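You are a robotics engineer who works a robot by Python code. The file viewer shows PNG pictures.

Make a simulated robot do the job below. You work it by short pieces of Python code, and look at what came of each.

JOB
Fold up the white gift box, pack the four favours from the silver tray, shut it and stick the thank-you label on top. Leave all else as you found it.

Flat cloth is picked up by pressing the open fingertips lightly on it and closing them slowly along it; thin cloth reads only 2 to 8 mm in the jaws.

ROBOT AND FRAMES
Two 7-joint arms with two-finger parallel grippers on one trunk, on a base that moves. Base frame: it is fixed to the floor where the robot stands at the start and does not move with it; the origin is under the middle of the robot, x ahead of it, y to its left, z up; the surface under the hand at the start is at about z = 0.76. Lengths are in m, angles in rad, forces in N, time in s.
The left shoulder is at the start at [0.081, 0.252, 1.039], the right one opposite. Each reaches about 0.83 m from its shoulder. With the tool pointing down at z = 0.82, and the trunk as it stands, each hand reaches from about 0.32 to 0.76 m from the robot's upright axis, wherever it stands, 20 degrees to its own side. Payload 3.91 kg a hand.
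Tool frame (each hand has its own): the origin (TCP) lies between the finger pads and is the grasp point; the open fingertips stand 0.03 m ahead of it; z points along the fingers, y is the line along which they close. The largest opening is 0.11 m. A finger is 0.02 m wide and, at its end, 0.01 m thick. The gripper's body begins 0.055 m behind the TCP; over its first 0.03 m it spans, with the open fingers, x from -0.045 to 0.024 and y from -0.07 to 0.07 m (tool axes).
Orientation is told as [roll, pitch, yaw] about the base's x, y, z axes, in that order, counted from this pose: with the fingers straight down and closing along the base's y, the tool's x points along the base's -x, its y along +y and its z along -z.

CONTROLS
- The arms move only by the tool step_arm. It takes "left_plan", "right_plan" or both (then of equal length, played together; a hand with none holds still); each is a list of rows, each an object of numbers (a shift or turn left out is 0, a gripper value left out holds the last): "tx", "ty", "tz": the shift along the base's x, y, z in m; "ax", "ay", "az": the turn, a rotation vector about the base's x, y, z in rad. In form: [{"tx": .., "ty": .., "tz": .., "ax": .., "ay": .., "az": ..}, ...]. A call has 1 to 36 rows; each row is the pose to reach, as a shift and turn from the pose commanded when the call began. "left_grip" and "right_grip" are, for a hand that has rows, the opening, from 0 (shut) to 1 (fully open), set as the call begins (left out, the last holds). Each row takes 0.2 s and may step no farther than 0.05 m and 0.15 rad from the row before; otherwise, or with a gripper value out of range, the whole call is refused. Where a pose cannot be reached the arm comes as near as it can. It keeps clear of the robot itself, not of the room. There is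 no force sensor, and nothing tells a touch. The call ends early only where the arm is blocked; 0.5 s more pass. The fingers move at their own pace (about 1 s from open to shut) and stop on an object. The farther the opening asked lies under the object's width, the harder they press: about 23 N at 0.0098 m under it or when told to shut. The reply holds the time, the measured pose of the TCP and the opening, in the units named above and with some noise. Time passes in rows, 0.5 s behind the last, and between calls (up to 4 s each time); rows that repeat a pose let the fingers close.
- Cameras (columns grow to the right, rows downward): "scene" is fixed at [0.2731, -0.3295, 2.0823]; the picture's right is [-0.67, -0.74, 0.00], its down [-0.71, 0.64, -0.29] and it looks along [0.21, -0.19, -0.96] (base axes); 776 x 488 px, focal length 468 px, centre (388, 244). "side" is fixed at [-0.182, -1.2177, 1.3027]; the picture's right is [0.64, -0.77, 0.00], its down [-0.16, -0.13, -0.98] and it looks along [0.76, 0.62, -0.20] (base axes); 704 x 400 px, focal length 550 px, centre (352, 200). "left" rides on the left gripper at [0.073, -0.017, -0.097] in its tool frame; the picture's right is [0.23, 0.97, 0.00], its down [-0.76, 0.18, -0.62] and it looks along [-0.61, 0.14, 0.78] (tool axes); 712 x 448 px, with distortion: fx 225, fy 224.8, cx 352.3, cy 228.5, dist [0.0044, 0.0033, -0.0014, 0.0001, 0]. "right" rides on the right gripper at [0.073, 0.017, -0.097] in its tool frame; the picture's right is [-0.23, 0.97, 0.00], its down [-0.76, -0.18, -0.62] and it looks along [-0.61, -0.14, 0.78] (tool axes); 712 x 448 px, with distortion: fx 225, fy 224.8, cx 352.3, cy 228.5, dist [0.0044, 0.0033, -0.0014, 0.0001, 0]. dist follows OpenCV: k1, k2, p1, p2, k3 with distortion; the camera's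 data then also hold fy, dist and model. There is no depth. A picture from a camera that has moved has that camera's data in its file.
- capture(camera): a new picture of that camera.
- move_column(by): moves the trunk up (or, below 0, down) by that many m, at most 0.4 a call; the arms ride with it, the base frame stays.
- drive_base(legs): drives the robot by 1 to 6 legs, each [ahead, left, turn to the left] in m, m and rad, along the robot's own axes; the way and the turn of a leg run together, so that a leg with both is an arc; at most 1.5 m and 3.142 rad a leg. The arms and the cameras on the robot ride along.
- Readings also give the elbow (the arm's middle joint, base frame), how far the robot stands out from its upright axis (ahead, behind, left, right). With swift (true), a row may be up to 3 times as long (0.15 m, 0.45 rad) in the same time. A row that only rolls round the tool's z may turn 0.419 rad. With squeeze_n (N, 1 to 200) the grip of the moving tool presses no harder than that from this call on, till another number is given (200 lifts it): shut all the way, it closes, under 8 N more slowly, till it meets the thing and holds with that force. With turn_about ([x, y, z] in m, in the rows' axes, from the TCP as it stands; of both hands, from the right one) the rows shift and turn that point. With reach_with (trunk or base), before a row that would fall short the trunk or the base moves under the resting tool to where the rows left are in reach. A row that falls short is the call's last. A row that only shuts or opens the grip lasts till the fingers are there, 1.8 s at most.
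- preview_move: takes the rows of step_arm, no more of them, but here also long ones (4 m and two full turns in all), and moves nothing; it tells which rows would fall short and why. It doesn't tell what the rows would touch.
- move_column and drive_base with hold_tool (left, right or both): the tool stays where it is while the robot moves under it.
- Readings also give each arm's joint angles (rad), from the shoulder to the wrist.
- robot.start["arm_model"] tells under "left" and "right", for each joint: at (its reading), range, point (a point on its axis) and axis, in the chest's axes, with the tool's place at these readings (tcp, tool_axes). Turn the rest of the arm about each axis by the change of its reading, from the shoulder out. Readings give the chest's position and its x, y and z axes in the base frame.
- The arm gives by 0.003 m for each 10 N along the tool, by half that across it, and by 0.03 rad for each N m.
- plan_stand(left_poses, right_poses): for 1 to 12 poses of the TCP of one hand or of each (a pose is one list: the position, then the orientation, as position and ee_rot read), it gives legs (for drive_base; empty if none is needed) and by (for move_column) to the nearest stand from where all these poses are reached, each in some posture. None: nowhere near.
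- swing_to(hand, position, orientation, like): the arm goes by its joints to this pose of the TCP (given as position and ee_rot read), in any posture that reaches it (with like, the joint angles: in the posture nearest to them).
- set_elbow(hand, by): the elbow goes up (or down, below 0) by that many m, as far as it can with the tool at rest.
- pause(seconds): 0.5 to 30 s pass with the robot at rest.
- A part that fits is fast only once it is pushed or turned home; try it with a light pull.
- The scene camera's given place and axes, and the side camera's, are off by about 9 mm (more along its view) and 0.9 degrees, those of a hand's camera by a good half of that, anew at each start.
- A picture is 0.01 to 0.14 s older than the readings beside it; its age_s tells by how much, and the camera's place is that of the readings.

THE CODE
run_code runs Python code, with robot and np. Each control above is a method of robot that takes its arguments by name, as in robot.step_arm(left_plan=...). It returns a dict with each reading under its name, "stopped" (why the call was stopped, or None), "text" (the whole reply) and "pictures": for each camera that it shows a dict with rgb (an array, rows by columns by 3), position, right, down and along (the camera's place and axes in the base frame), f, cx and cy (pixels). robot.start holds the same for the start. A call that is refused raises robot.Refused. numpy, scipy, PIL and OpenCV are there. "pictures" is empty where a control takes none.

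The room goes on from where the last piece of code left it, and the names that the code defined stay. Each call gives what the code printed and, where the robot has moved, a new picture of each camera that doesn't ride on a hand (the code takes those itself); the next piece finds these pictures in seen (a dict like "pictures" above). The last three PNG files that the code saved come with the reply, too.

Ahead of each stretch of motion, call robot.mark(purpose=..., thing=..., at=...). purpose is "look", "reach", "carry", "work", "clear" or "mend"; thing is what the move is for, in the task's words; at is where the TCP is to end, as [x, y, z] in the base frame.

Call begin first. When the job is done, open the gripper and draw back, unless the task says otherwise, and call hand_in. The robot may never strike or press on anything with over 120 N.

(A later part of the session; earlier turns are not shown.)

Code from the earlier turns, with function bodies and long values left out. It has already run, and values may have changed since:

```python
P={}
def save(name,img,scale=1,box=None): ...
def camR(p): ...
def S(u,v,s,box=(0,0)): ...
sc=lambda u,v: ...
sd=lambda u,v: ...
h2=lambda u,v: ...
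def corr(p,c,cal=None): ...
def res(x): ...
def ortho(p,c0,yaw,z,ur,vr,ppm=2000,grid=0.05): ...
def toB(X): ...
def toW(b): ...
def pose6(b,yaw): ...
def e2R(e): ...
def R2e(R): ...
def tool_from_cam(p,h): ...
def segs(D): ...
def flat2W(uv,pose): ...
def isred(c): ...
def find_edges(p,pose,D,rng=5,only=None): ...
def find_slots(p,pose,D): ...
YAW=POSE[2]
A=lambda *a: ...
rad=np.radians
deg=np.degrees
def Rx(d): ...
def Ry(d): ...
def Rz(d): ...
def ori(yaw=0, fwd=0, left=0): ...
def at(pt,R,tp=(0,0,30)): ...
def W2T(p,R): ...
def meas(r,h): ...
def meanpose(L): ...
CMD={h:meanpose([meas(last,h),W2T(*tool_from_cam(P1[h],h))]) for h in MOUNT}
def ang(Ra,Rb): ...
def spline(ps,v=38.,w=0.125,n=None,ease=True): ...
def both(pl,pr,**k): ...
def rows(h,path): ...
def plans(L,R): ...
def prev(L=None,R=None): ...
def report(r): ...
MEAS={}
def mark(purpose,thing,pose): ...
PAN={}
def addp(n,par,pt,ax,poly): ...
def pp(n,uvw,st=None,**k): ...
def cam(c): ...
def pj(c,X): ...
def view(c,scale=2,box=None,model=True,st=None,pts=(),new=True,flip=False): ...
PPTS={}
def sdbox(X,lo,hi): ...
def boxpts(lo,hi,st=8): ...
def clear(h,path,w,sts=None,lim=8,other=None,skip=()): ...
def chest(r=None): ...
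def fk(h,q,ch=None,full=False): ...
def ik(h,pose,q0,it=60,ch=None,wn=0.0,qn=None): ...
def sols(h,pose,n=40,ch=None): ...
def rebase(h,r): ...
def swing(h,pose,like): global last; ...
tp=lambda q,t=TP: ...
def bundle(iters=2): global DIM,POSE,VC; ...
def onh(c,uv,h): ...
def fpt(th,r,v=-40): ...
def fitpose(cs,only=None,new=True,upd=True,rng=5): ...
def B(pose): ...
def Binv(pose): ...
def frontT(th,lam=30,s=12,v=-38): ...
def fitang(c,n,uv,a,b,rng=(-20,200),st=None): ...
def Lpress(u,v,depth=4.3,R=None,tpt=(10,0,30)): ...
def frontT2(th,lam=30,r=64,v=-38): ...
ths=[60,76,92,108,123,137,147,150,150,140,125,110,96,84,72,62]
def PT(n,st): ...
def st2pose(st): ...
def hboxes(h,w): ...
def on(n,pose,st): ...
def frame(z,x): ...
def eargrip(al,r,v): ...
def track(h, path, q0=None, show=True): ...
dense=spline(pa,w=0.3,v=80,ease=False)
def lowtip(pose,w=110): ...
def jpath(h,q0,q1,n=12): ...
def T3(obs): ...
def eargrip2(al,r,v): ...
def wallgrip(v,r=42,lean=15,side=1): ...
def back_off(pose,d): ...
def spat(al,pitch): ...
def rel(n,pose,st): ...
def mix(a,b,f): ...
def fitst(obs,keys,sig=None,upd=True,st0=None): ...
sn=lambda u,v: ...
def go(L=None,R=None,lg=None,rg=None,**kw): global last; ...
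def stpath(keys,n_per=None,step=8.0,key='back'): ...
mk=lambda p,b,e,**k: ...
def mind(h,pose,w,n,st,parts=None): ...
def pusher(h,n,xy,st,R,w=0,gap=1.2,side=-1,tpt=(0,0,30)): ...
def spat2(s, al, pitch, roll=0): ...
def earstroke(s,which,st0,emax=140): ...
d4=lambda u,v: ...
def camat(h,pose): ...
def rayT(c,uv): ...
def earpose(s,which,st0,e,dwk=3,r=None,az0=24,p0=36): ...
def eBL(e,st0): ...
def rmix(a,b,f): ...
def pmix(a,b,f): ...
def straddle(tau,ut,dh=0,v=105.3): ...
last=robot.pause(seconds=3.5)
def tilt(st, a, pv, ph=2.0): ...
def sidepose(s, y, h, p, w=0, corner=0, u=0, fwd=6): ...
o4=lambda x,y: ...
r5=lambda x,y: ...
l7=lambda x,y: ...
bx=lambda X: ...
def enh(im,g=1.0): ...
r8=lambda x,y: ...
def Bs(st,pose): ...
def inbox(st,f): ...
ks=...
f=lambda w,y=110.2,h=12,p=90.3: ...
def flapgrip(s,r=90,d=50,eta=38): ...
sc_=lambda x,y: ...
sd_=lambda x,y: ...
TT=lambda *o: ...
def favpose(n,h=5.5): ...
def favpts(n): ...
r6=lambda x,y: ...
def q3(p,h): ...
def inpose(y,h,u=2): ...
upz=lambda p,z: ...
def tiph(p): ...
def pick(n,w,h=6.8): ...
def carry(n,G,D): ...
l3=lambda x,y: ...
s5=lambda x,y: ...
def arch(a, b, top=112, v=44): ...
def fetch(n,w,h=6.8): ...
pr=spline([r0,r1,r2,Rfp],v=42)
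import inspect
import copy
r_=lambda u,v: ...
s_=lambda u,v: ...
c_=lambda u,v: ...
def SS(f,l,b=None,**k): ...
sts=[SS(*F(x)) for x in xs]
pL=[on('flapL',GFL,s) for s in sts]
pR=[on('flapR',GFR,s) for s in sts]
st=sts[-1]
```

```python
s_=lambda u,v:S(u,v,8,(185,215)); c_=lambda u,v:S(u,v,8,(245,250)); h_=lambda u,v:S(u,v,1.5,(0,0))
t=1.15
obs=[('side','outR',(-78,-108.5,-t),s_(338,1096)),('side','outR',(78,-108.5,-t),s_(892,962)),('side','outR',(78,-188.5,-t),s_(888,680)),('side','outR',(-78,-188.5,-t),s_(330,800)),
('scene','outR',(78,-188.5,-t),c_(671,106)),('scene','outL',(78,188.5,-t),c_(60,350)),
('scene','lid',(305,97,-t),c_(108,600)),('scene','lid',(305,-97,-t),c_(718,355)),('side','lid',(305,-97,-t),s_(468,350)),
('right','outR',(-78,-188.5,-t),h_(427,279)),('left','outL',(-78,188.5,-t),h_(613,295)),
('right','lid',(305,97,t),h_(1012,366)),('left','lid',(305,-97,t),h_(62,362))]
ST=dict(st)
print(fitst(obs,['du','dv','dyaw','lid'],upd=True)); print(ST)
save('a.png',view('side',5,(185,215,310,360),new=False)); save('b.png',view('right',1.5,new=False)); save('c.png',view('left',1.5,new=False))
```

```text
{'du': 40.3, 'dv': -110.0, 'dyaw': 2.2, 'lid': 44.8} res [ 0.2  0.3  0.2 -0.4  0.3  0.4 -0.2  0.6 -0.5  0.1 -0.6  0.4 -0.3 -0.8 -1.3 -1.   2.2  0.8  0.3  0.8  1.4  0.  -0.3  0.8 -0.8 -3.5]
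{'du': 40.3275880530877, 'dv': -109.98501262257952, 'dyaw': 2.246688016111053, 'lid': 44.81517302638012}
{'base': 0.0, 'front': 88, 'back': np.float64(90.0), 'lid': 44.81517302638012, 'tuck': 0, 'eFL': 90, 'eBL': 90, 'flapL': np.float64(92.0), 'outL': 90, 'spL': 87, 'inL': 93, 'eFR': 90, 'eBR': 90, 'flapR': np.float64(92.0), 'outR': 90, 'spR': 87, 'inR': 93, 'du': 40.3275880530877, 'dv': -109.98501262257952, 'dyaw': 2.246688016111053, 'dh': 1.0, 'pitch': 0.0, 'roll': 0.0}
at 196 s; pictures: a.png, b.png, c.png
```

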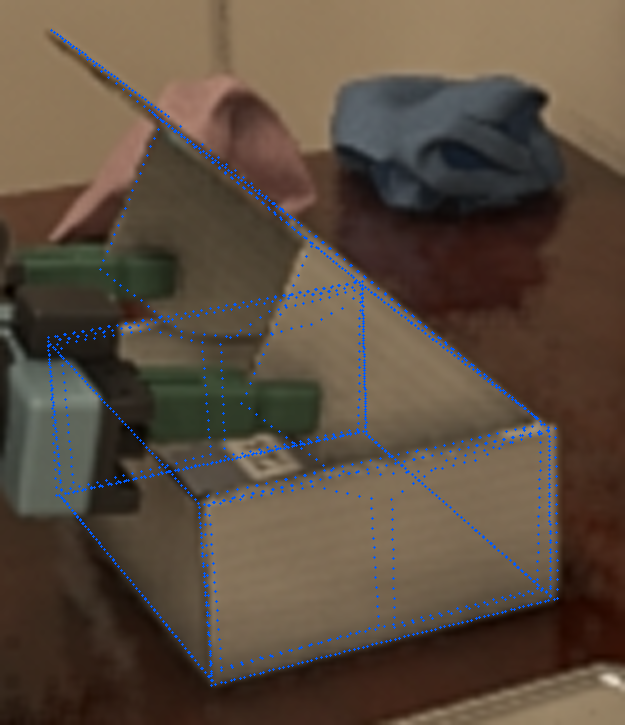

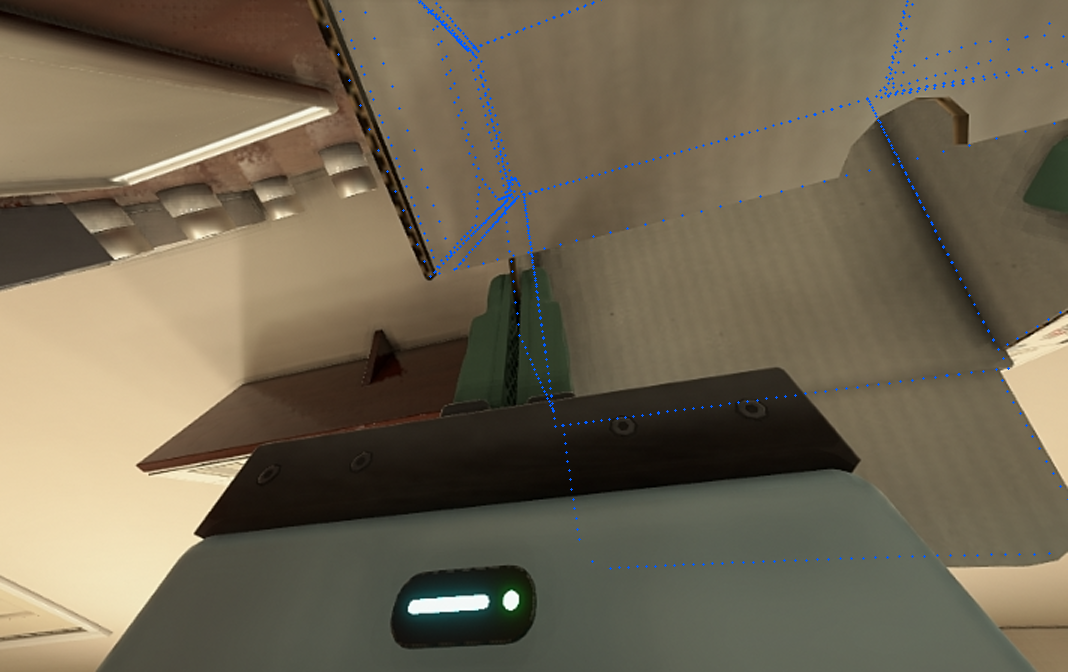

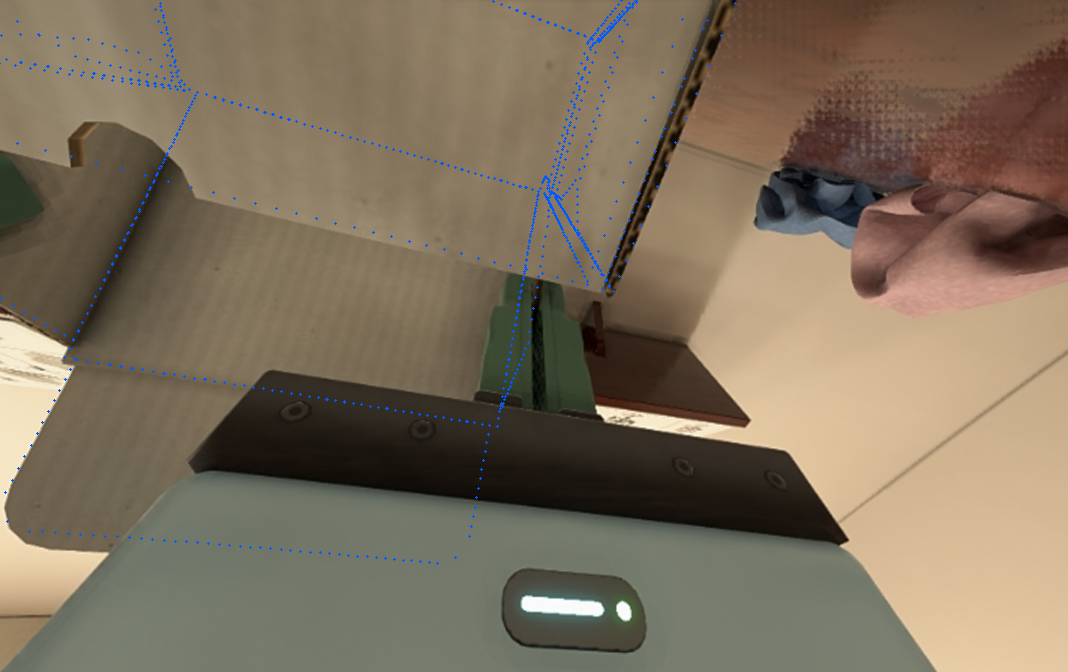

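```python
ST.update(flapR=90.,flapL=92.,tuck=1.5,du=40.0,dyaw=1.9)
def S2(**k):
    s=dict(ST); s.update(k); return s
Y0=-4.; W0=64.
def Rlean(phi):  # closing along the box's x; phi>0: wrist toward the robot
    return Rz(rad(ST['dyaw']))@Ry(rad(-phi))@ori(90) if True else None
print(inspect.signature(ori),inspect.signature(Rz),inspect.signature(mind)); print(np.round(ori(90),3)); print(np.round(Rz(rad(10)),3),np.round(Rz(10),3)); print(np.round(ori(90,20),3))
```

```text
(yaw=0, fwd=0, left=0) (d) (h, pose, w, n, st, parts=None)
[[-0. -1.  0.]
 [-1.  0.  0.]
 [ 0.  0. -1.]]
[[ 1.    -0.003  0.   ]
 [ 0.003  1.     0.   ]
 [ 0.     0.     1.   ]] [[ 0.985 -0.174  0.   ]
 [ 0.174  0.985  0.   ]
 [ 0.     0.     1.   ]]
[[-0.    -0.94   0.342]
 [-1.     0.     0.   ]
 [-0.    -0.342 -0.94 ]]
at 196 s; pictures: none, as the robot has not moved
```

```python
from scipy.optimize import brentq
def RB(yaw=0,fwd=0,left=0): return Rz(ST['dyaw'])@ori(yaw,fwd,left)
def tuckpose(st,phi,w,s=42,gap=1.2): return pusher('right','tuck',(305+s,Y0),st,RB(90,phi),w=w,gap=gap,tpt=(0,w/2+2,30))
def backgap(pose,w,st): return mind('right',pose,w,'lid',st,['tip-','fin-'])
for th in (2,20,40,60,75,85,92):
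    s=S2(tuck=th); p=tuckpose(s,0,W0); print(th,np.round(tp(p,(0,W0/2,30)),1),'back gap %.1f'%backgap(p,W0,s))
PHI=brentq(lambda f:backgap(tuckpose(S2(tuck=92),f,W0),W0,S2(tuck=92))-1.2,-0,15); print('phi',PHI)
ths=[1.5,12,25,38,51,64,75,84,90,92]
tst=[S2(tuck=t) for t in ths]; tps=[tuckpose(s,PHI,W0) for s in tst]
print([round(backgap(p,W0,s),1) for p,s in zip(tps,tst)])
def OR(pitch,yaw): return Rz(ST['dyaw'])@Ry(-(90-pitch))@ori(yaw)
print(np.round(OR(7,0),2),np.round(CMD['right'][1],2))
def K_(pt,pitch,yaw): return at(pt,OR(pitch,yaw))
ks=[CMD['right'],K_((-8,-208,115),26,0),K_((-36,-214,128),46,3),K_((-55,-243,172),63,22),K_((-35,-252,225),76,50),K_((0,-200,252),84,76),upz(tps[0],16),tps[0]]
pr=spline(ks,v=40,w=0.135)
print(len(pr))
dense=spline([CMD['right']]+pr,n=100,ease=False)
clear('right',dense,W0,lim=12,other=(CMD['left'],3),skip=())
clear('right',tps,W0,tst,lim=14,other=(CMD['left'],3))
q=track('right',pr+tps[1:]); prev(R=pr+tps[1:])
```

```text
2 [ -13.1 -115.7  219.5] back gap 52.1
20 [ -23.3 -116.1  207.6] back gap 36.4
40 [ -28.7 -116.3  191.4] back gap 21.2
60 [ -28.1 -116.2  176.8] back gap 11.5
75 [ -24.6 -116.1  166.9] back gap 6.8
85 [ -20.9 -116.   160.9] back gap 5.4
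92 [ -17.6 -115.9  157. ] back gap 4.8
Traceback (most recent call last):
  File "code141", line 7, in <module>
    PHI=brentq(lambda f:backgap(tuckpose(S2(tuck=92),f,W0),W0,S2(tuck=92))-1.2,-0,15); print('phi',PHI)
ValueError: f(a) and f(b) must have different signs
at 196 s; pictures: none, as the robot has not moved
```

```python
W0=62.; PHI=0.
SC=brentq(lambda s:backgap(tuckpose(S2(tuck=92),0,W0,s),W0,S2(tuck=92))-1.2,35,55); print('s',SC)
ths=[1.5,12,25,38,51,64,75,84,90,92]
tst=[S2(tuck=t) for t in ths]; tps=[tuckpose(s,PHI,W0,SC) for s in tst]
print([round(backgap(p,W0,s),1) for p,s in zip(tps,tst)])
def OR(pitch,yaw): return Rz(ST['dyaw'])@Ry(-(90-pitch))@ori(yaw)
print(np.round(OR(7,0),2),np.round(CMD['right'][1],2))
def K_(pt,pitch,yaw): return at(pt,OR(pitch,yaw))
ks=[CMD['right'],K_((-8,-208,115),26,0),K_((-36,-214,128),46,3),K_((-55,-243,172),63,22),K_((-35,-252,225),76,50),K_((0,-200,252),84,76),upz(tps[0],16),tps[0]]
pr=spline(ks,v=40,w=0.135)
print(len(pr))
dense=spline([CMD['right']]+pr,n=100,ease=False)
clear('right',dense,W0,lim=12,other=(CMD['left'],3),skip=())
clear('right',tps,W0,tst,lim=14,other=(CMD['left'],3))
clear('left',[CMD['left']]*len(tst),16,tst,lim=14,skip=('flapL',))
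q=track('right',pr+tps[1:]); prev(R=pr+tps[1:])
```

```text
s 43.74673581415528
[np.float64(50.0), np.float64(40.5), np.float64(30.4), np.float64(20.2), np.float64(12.2), np.float64(6.7), np.float64(3.7), np.float64(2.3), np.float64(2.3), np.float64(1.9)]
[[-0.12 -0.03  0.99]
 [-0.    1.    0.03]
 [-0.99  0.   -0.12]] [[-0.17  0.    0.98]
 [ 0.02  1.    0.  ]
 [-0.98  0.02 -0.17]]
21
clear right {('tip+', 'tuck'): (1.2, 99)}
clear right {('tip+', 'tuck'): (1.2, 0), ('tip-', 'lid'): (1.9, 9)}
clear left {('block', 'tuck'): (8.1, 5), ('fin-', 'tuck'): (9.3, 9)}
Traceback (most recent call last):
  File "code12", line 17, in ik
    (p,R),pts,axs=fk(h,q,ch,True); e=np.r_[(pose[0]-p)/1000,0.25*Rot.from_matrix(pose[1]@R.T).as_rotvec()]
                  ~~^^^^^^^^^^^^^
  File "code12", line 10, in fk
    pose=W2T(cR@(R@A(*m['tcp'])+t)+cp,cR@R@np.array(m['tool_axes']).T)
  File "code10", line 14, in W2T
    def W2T(p,R): return (toB(p)*1000,RB.T@R)
                          ~~~^^^
  File "code5", line 4, in toB
    def toB(X): return (np.asarray(X)-C3)@RB
                       ~~~~~~~~~~~~~~~~~~^~~
ValueError: matmul: Input operand 1 does not have enough dimensions (has 0, gufunc core with signature (n?,k),(k,m?)->(n?,m?) requires 1)
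at 196 s; pictures: none, as the robot has not moved
```

```python
import types,dis
def BO(yaw=0,fwd=0,left=0): return Rz(ST['dyaw'])@ori(yaw,fwd,left)
def tuckpose(st,phi,w,s=42,gap=1.2): return pusher('right','tuck',(305+s,Y0),st,BO(90,phi),w=w,gap=gap,tpt=(0,w/2+2,30))
g=globals(); used={}
def names(co):
    s={i.argval for i in dis.get_instructions(co) if i.opname=='LOAD_GLOBAL'}
    for c in co.co_consts:
        if isinstance(c,types.CodeType): s|=names(c)
    return s
for k,v in list(g.items()):
    if isinstance(v,types.FunctionType) and v.__globals__ is g:
        for n in names(v.__code__):
            if n in g and not isinstance(g[n],(types.ModuleType,)): used.setdefault(n,[]).append(k)
for n,u in sorted(used.items()): print(n,type(g[n]).__name__,u[:5])
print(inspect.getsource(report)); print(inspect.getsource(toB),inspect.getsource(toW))
print({k:v for k,v in g.items() if isinstance(v,(float,np.floating)) and k.isupper()})
```

```text
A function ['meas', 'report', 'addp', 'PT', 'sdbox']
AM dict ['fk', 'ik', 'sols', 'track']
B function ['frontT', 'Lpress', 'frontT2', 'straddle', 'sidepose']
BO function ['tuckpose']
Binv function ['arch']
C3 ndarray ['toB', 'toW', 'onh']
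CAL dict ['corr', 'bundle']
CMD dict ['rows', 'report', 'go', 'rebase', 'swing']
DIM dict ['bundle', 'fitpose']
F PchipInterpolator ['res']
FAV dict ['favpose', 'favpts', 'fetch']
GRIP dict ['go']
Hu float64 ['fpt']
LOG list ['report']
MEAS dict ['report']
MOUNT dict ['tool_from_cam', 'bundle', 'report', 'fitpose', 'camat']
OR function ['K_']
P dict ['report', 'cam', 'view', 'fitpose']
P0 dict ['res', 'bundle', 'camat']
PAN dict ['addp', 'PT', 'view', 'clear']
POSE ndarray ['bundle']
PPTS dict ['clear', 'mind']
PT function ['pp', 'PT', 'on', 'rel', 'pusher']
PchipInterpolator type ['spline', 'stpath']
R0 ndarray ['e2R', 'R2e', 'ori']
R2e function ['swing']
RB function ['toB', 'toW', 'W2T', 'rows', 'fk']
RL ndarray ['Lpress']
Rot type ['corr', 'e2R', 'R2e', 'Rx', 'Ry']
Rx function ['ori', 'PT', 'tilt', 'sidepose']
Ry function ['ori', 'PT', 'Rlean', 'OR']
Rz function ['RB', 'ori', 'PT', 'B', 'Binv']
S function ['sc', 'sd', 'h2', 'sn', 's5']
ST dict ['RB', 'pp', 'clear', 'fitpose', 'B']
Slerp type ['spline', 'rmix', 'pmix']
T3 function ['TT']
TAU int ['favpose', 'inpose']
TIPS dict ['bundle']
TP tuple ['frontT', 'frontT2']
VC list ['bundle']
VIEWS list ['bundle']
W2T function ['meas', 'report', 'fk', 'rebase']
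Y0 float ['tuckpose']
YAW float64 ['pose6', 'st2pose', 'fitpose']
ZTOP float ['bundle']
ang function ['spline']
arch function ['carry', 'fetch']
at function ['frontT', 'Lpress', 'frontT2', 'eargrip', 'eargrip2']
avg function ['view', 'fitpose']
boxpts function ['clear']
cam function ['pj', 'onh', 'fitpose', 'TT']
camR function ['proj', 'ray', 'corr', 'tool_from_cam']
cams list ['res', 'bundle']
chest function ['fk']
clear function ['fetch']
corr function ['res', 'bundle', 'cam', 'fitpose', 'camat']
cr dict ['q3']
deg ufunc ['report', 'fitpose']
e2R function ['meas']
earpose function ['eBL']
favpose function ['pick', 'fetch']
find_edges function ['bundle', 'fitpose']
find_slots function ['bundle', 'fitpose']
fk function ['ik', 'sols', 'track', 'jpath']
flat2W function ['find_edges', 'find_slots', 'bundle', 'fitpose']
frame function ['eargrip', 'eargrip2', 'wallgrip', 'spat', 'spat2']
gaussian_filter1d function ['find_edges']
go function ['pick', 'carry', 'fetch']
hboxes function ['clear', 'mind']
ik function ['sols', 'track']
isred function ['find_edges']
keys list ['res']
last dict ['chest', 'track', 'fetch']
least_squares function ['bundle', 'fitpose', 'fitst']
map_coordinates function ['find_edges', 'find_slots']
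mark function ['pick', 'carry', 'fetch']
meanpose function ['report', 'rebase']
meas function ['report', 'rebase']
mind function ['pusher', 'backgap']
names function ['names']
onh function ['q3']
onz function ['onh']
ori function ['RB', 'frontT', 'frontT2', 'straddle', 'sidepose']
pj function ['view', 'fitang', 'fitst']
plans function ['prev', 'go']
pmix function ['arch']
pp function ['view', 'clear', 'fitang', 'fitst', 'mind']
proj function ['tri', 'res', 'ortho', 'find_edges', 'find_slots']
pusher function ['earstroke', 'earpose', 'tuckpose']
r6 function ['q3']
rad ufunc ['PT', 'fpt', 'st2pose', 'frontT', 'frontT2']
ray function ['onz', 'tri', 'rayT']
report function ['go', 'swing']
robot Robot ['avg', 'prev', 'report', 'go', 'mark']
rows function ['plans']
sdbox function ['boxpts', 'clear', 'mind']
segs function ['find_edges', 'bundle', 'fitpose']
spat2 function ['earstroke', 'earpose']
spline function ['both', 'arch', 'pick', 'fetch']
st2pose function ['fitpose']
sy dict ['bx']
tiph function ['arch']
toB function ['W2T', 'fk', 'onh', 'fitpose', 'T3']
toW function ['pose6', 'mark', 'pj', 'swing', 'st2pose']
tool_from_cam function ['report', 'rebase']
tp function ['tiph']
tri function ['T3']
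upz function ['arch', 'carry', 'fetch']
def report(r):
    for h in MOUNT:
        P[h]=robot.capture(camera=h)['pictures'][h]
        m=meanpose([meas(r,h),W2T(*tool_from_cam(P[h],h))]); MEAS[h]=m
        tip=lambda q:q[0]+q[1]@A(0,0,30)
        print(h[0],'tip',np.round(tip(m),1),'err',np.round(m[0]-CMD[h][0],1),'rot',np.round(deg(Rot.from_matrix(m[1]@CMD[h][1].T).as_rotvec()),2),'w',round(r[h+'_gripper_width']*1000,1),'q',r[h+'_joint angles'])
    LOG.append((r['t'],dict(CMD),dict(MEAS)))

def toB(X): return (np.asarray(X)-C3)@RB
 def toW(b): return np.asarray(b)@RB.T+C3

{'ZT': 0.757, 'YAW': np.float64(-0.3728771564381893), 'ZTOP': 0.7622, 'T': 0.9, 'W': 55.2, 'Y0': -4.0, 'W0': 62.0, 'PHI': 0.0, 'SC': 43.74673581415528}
at 196 s; pictures: none, as the robot has not moved
```

```python
RB=Rz(deg(YAW))
for h in ['left','right']:
    m=meas(last,h); print(h,np.round(m[0]-MEAS[h][0],2),np.round(deg(ang(m[1],MEAS[h][1])),2))
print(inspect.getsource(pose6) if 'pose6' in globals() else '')
q=track('right',pr+tps[1:]); prev(R=pr+tps[1:])
```

```text
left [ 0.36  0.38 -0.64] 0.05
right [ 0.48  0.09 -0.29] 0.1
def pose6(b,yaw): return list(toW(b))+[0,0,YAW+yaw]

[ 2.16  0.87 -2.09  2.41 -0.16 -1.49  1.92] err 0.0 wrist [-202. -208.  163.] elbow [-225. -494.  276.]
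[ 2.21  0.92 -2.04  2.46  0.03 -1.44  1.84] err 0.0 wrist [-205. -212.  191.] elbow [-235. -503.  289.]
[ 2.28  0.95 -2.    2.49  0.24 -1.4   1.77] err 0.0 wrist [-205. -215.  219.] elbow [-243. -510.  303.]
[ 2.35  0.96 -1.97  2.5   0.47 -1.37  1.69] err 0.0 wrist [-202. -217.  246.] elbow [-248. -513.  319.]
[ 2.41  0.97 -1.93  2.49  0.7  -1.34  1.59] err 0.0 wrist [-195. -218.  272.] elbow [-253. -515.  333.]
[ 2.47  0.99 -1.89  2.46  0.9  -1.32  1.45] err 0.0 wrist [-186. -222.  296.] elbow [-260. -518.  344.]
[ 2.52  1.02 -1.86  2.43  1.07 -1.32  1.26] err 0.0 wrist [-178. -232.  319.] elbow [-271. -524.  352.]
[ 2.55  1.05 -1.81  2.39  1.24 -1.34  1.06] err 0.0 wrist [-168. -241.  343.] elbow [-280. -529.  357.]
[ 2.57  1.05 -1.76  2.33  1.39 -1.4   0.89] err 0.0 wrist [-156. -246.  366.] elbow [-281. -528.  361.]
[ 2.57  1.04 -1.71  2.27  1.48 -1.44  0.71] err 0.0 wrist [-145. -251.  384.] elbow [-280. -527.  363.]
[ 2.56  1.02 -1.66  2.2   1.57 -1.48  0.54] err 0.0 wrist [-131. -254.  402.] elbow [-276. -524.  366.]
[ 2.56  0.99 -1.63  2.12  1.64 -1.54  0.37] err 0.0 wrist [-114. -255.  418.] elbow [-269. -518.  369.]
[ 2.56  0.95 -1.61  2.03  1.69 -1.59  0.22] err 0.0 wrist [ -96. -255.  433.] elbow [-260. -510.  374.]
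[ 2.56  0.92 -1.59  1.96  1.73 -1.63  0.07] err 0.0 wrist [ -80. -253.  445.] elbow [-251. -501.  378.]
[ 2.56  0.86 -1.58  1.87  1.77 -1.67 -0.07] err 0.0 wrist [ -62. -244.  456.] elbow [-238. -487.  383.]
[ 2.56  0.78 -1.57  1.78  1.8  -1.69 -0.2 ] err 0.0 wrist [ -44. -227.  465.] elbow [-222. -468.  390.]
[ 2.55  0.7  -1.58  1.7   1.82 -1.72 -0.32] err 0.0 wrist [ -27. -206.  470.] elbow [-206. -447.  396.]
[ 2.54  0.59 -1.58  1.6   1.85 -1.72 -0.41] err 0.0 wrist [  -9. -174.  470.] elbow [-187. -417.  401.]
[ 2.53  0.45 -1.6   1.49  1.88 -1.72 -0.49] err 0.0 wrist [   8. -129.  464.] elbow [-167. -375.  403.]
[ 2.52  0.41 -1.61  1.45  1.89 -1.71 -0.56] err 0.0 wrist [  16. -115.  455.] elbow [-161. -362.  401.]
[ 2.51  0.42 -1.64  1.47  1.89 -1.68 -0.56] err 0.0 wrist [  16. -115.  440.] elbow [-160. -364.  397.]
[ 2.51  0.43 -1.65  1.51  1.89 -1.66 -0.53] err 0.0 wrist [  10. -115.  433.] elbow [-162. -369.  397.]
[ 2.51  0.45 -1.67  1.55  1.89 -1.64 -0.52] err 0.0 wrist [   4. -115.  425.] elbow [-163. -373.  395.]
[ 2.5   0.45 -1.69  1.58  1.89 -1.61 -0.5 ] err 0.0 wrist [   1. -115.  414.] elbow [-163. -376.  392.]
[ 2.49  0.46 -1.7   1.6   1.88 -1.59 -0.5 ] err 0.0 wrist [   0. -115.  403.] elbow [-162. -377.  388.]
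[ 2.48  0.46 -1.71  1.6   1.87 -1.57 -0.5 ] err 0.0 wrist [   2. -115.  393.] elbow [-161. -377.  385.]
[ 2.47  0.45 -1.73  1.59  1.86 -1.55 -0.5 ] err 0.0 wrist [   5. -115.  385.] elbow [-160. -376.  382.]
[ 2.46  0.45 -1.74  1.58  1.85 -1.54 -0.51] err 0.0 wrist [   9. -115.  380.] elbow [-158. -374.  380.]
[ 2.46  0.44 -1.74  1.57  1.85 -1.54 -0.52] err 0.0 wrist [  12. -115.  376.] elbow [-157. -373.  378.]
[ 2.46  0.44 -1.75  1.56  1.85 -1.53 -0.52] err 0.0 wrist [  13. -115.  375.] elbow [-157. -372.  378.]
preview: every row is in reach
at 196 s; pictures: scene, side
```

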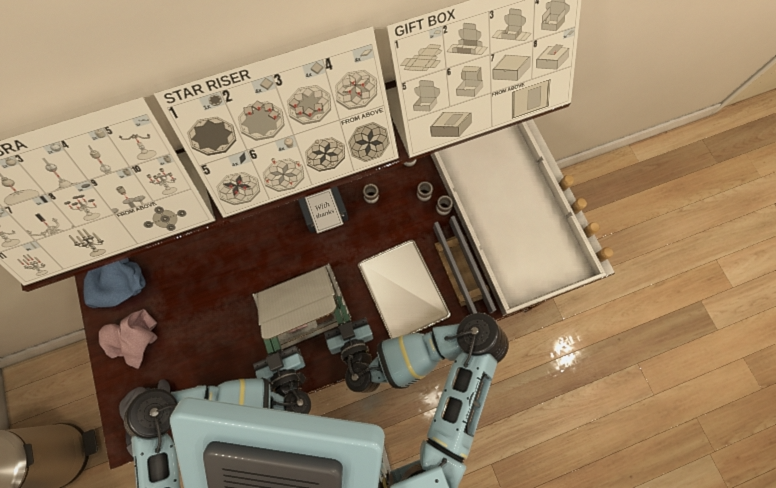

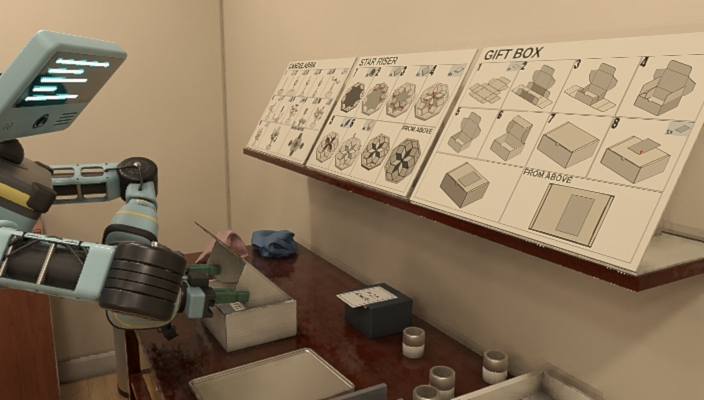

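```python
ks=[CMD['right'],K_((-3,-208,114),28,0),K_((-29,-213,126),48,3),K_((-52,-243,170),65,22),K_((-35,-252,225),77,50),K_((0,-200,252),85,76),upz(tps[0],16),tps[0]]
pr=spline(ks,v=42,w=0.14); print(len(pr))
dense=spline([CMD['right']]+pr,n=100,ease=False)
clear('right',dense,W0,lim=12,other=(CMD['left'],3),skip=())
print(np.round(np.array(track('right',pr,show=False))[:,3],2))
mark('clear','the right flap of the gift box lid',pr[5])
go(R=[CMD['right']],rg=W0)
save('a.png',view('side',5,(185,215,310,360))); save('b.png',view('right',1.5)); save('c.png',view('scene',6,(245,250,360,355),model=['front','outR','outL','back','lid','tuck']))
```

```text
21
clear right {('tip+', 'tuck'): (1.2, 99)}
[2.4  2.44 2.46 2.46 2.45 2.42 2.39 2.36 2.3  2.25 2.18 2.11 2.03 1.95 1.87 1.78 1.69 1.6  1.49 1.45 1.47]
t 197.1 stopped None
l tip [ 13.  -15.7 107.5] err [-0.9 -0.6 -0.4] rot [ 0.21 -0.29  0.07] w 2.5 q [2.206, 0.009, -2.119, 1.983, 0.187, -1.927, 2.211]
r tip [  19.4 -206.1  109. ] err [ 0.6 -0.5  0.4] rot [ 0.01 -0.08  0.13] w 61.8 q [2.15, 0.85, -2.131, 2.37, -0.253, -1.52, 1.972]
at 197 s; pictures: scene, side, a.png, b.png, c.png
```

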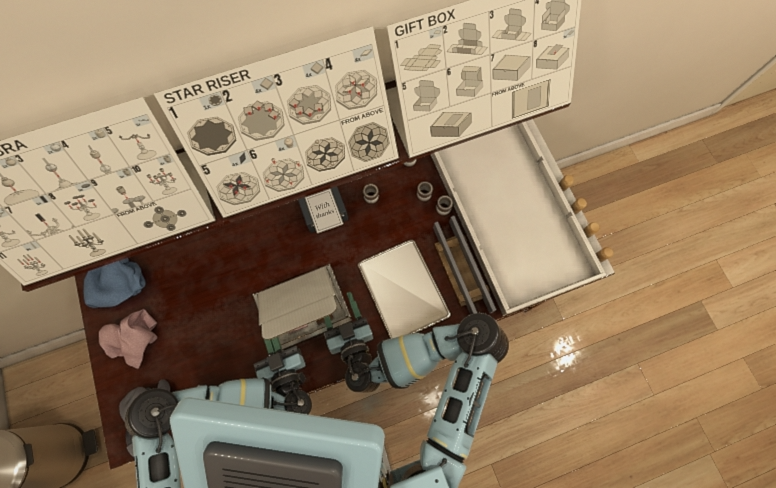

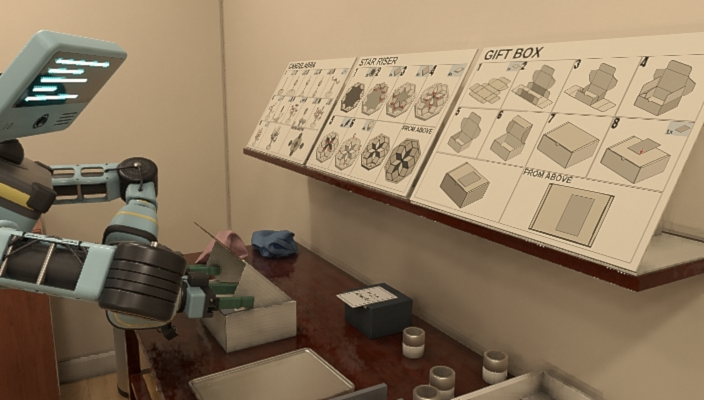

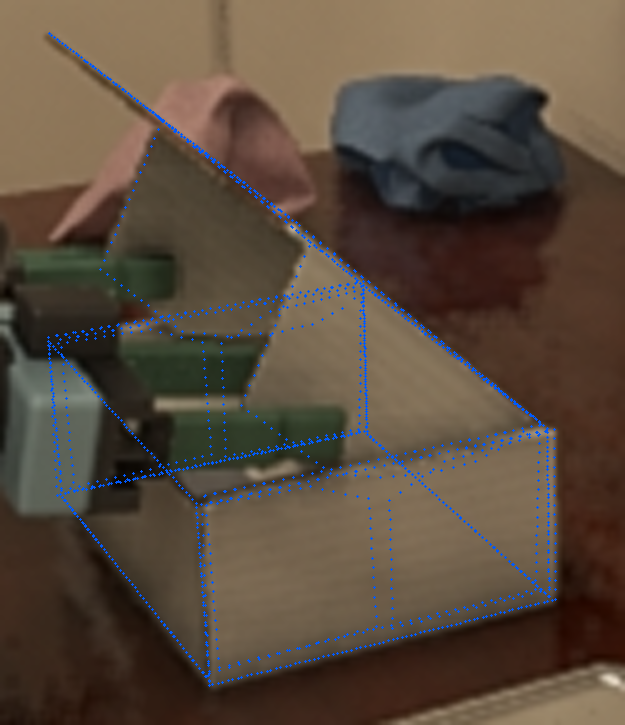

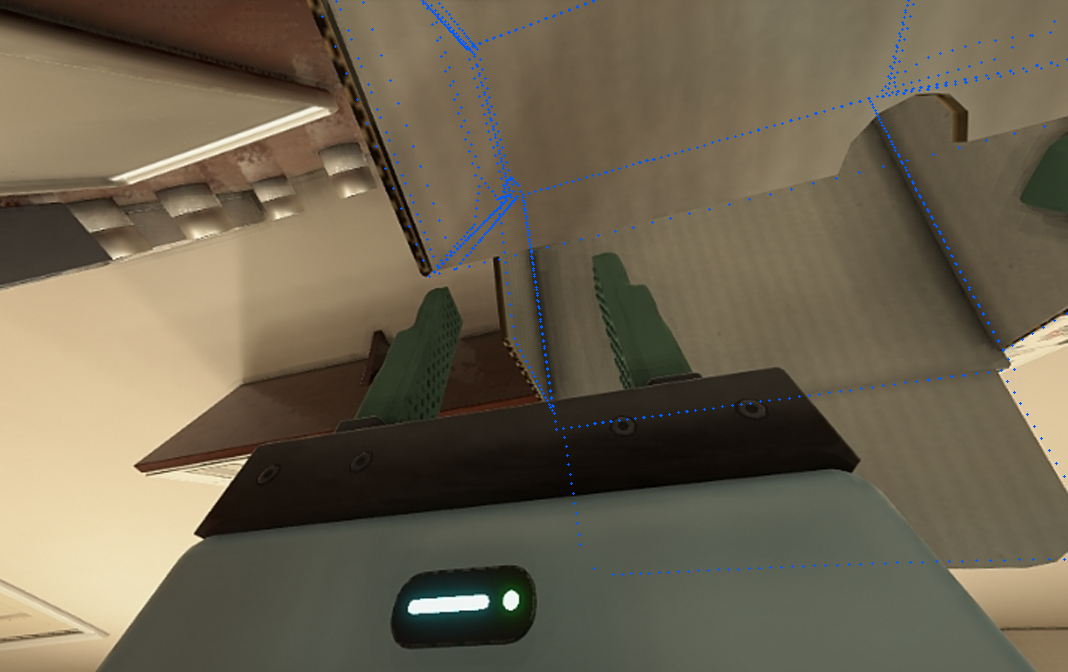

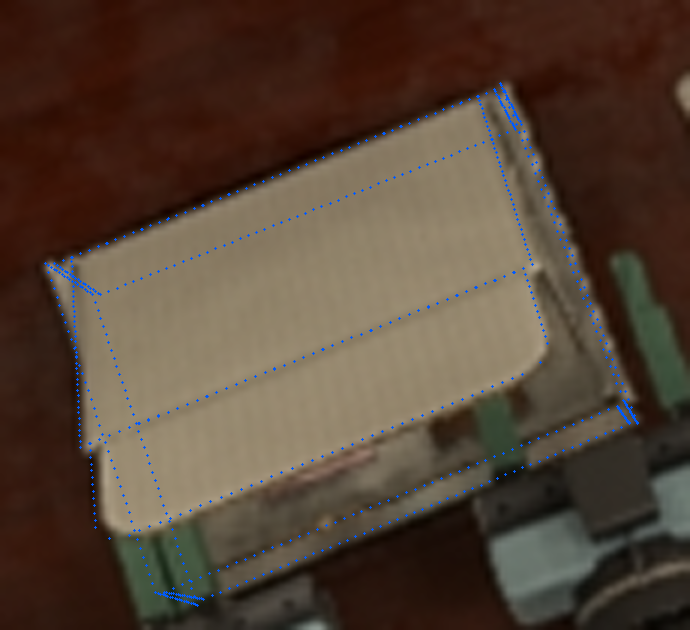

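```python
ST.update(flapR=85.,lid=45.3,dv=-110.8)
tst=[S2(tuck=t) for t in ths]; tps=[tuckpose(s,PHI,W0,SC) for s in tst]
ks[-2:]=[upz(tps[0],16),upz(tps[0],1)]
pr=spline(ks,v=42,w=0.14)
clear('right',spline([CMD['right']]+pr,n=100,ease=False),W0,lim=10,other=(CMD['left'],3))
mark('reach','the front tuck of the gift box lid',pr[-1])
go(R=pr)
save('a.png',view('side',4,(160,170,330,360))); save('b.png',view('right',1.5)); save('c.png',view('left',1.5))
```

```text
clear right {('tip+', 'tuck'): (1.9, 99)}
t 201.8 stopped None
l tip [ 13.  -15.7 107.5] err [-0.8 -0.6 -0.5] rot [ 0.2  -0.28  0.07] w 2.5 q [2.211, 0.01, -2.114, 1.988, 0.19, -1.929, 2.208]
r tip [  14.9 -115.   220. ] err [-0.1  0.7 -0.1] rot [-0.24  0.04 -0.19] w 61.8 q [2.538, 0.415, -1.676, 1.47, 1.916, -1.665, -0.56]
at 202 s; pictures: scene, side, a.png, b.png, c.png
```

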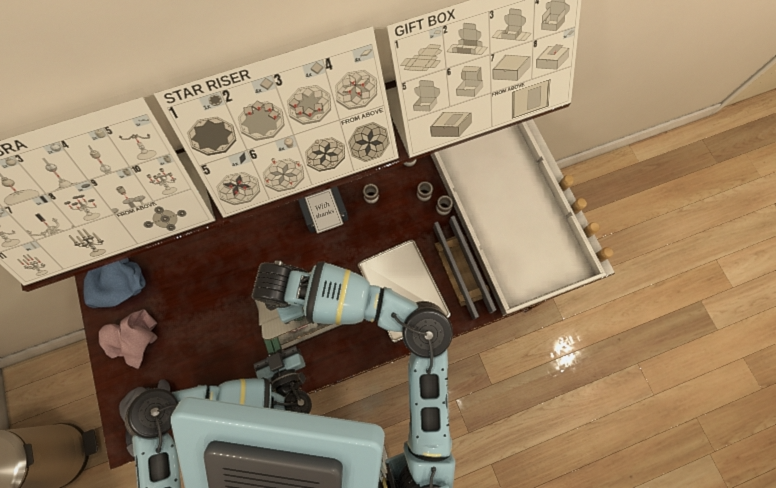

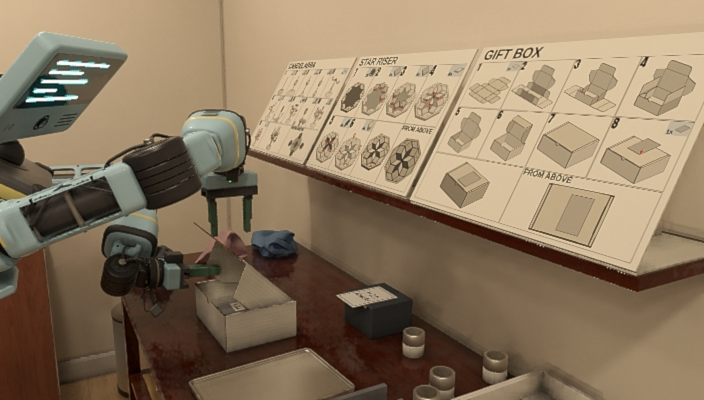

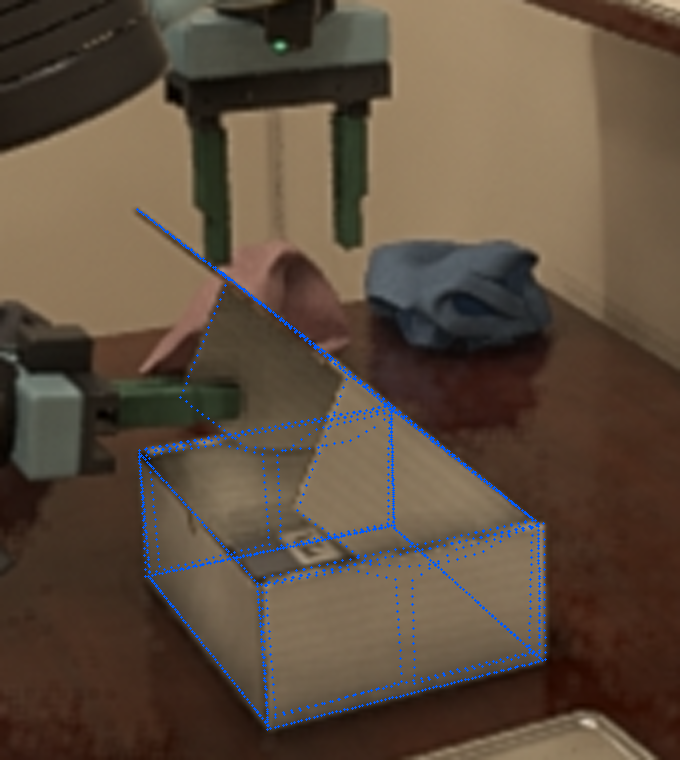

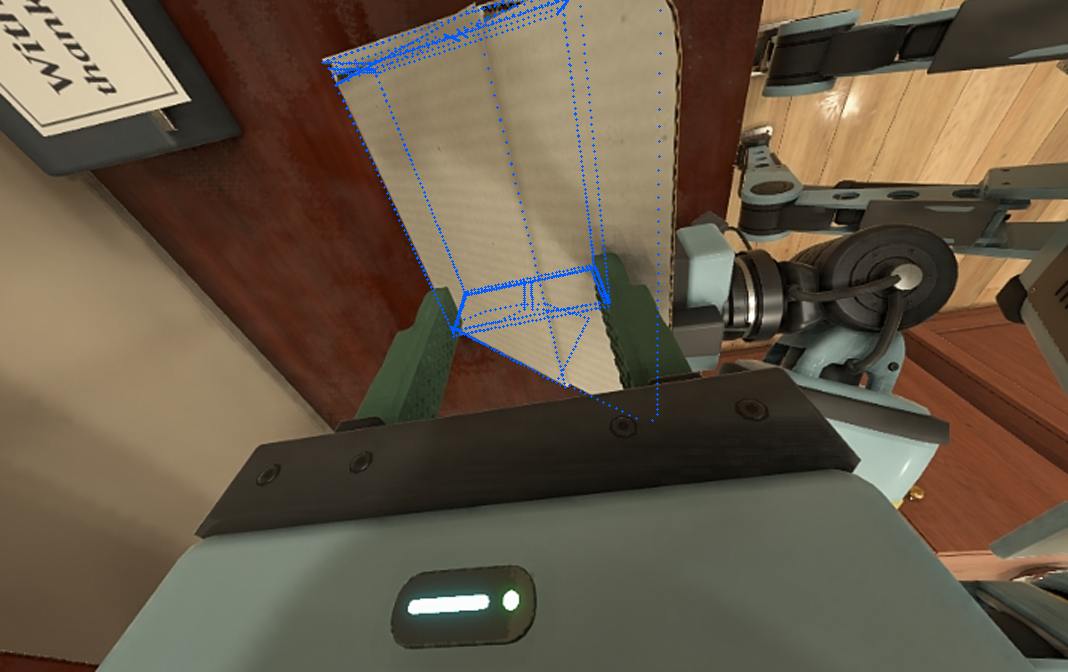

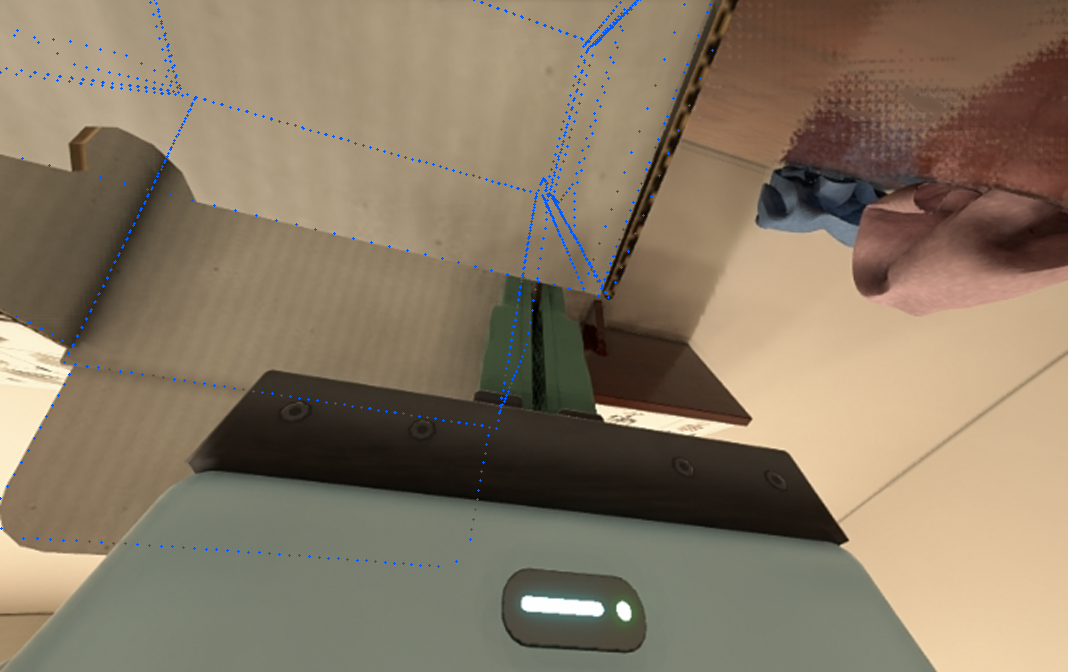

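```python
def onpanel(c,uv,n,st=None,z=0.):
    R,t0=PT(n,st or ST); a=onh(c,uv,0); b=onh(c,uv,100); a=np.r_[a[:2],0.]; b=np.r_[b[:2],100.]
    a=(a-t0)@R; b=(b-t0)@R; f=(z-a[2])/(b[2]-a[2]); return a+f*(b-a)
for uv in [(672,200),(677,60)]: print(np.round(onpanel('right',h_(*uv),'tuck',z=-1.15),1))
for uv in [(60,552),(108,551),(0,510)]: print(np.round(onpanel('left',h_(*uv),'tuck',z=1.15),1))
mark('work','fold the front tuck of the gift box lid',tps[-1])
go(R=tps[1:])
ST['tuck']=92.
save('a.png',view('side',5,(170,200,320,360))); save('b.png',view('right',1.5,model=['lid','tuck','front'])); save('c.png',view('left',1.5,model=['lid','tuck','front']))
```

```text
[378.3 -34.4  -1.2]
[378.3 -69.6  -1.1]
[376.9 -65.9   1.2]
[375.7 -51.    1.2]
[363.7 -90.1   1.2]
t 204.0 stopped None
l tip [ 13.5 -15.3 107.4] err [-0.3 -0.2 -0.3] rot [0.29 0.16 0.14] w 2.5 q [2.21, 0.01, -2.114, 1.984, 0.195, -1.923, 2.208]
r tip [  11.5 -115.9  156.2] err [-0.6 -0.2  2.3] rot [0.03 0.44 0.2 ] w 62.4 q [2.442, 0.449, -1.719, 1.564, 1.841, -1.557, -0.524]
at 204 s; pictures: scene, side, a.png, b.png, c.png
```

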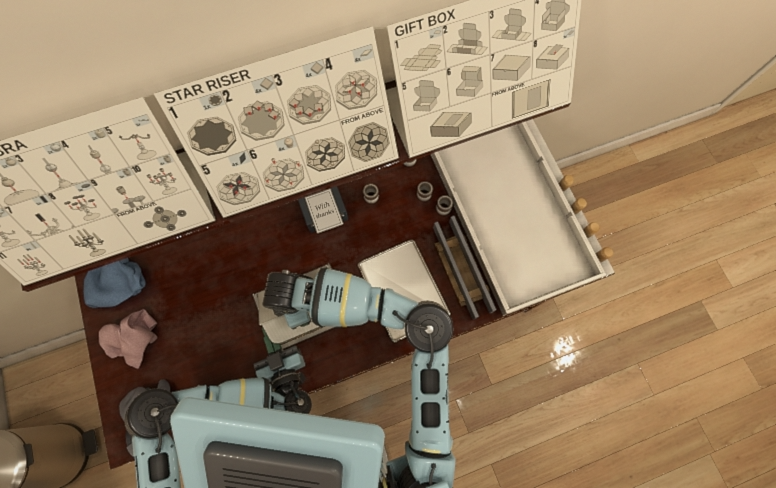

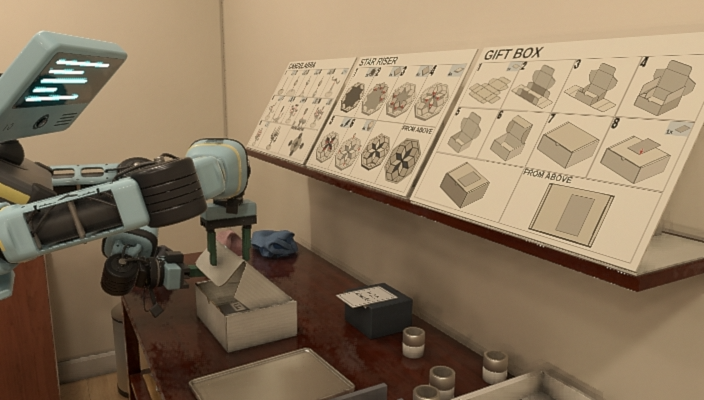

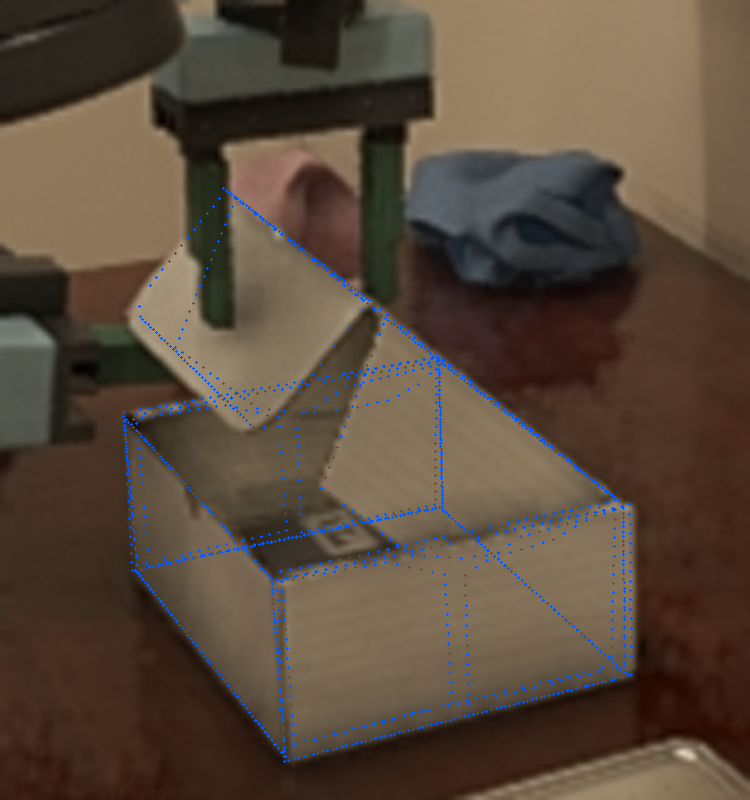

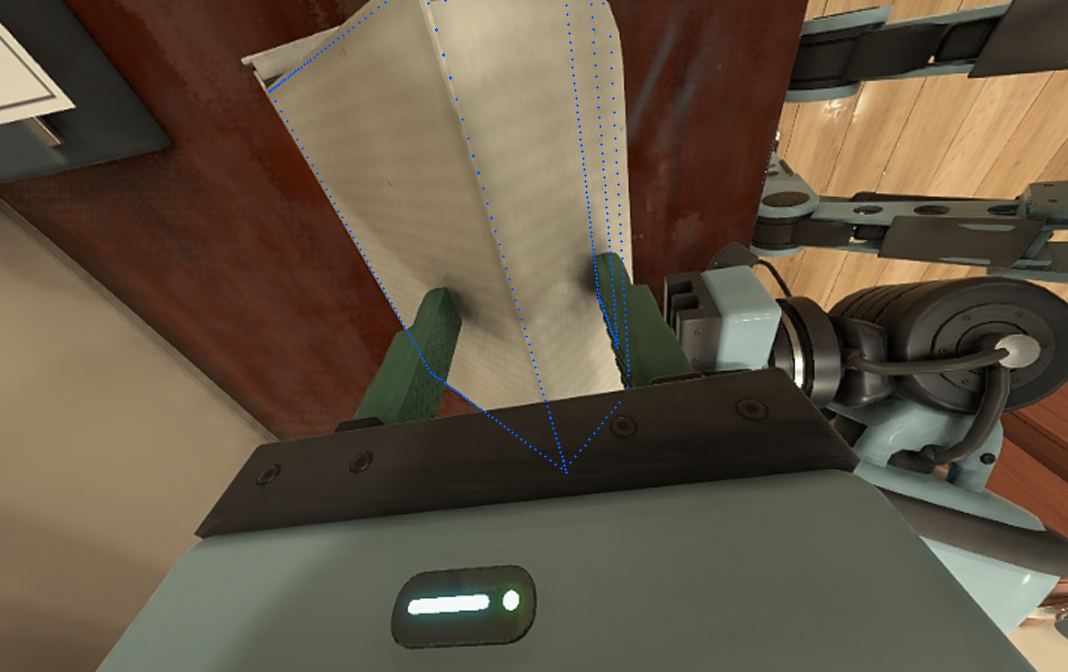

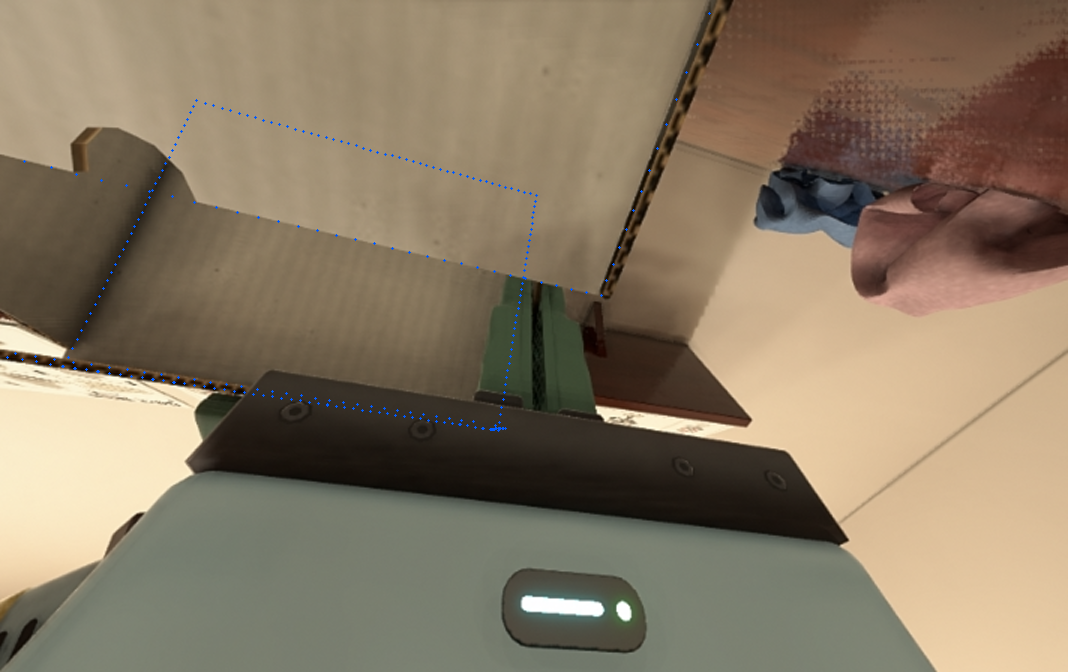

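```python
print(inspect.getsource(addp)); print(type(PAN['tuck']),len(PAN['tuck']), PPTS['tuck'].shape)
save('a.png',view('side',8,(185,225,305,360),model=False)); save('b.png',view('right',3,(140,0,460,290),model=False))
```

```text
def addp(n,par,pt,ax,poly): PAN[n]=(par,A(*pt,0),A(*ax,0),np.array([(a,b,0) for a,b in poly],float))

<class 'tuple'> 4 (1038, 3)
at 204 s; pictures: a.png, b.png
```

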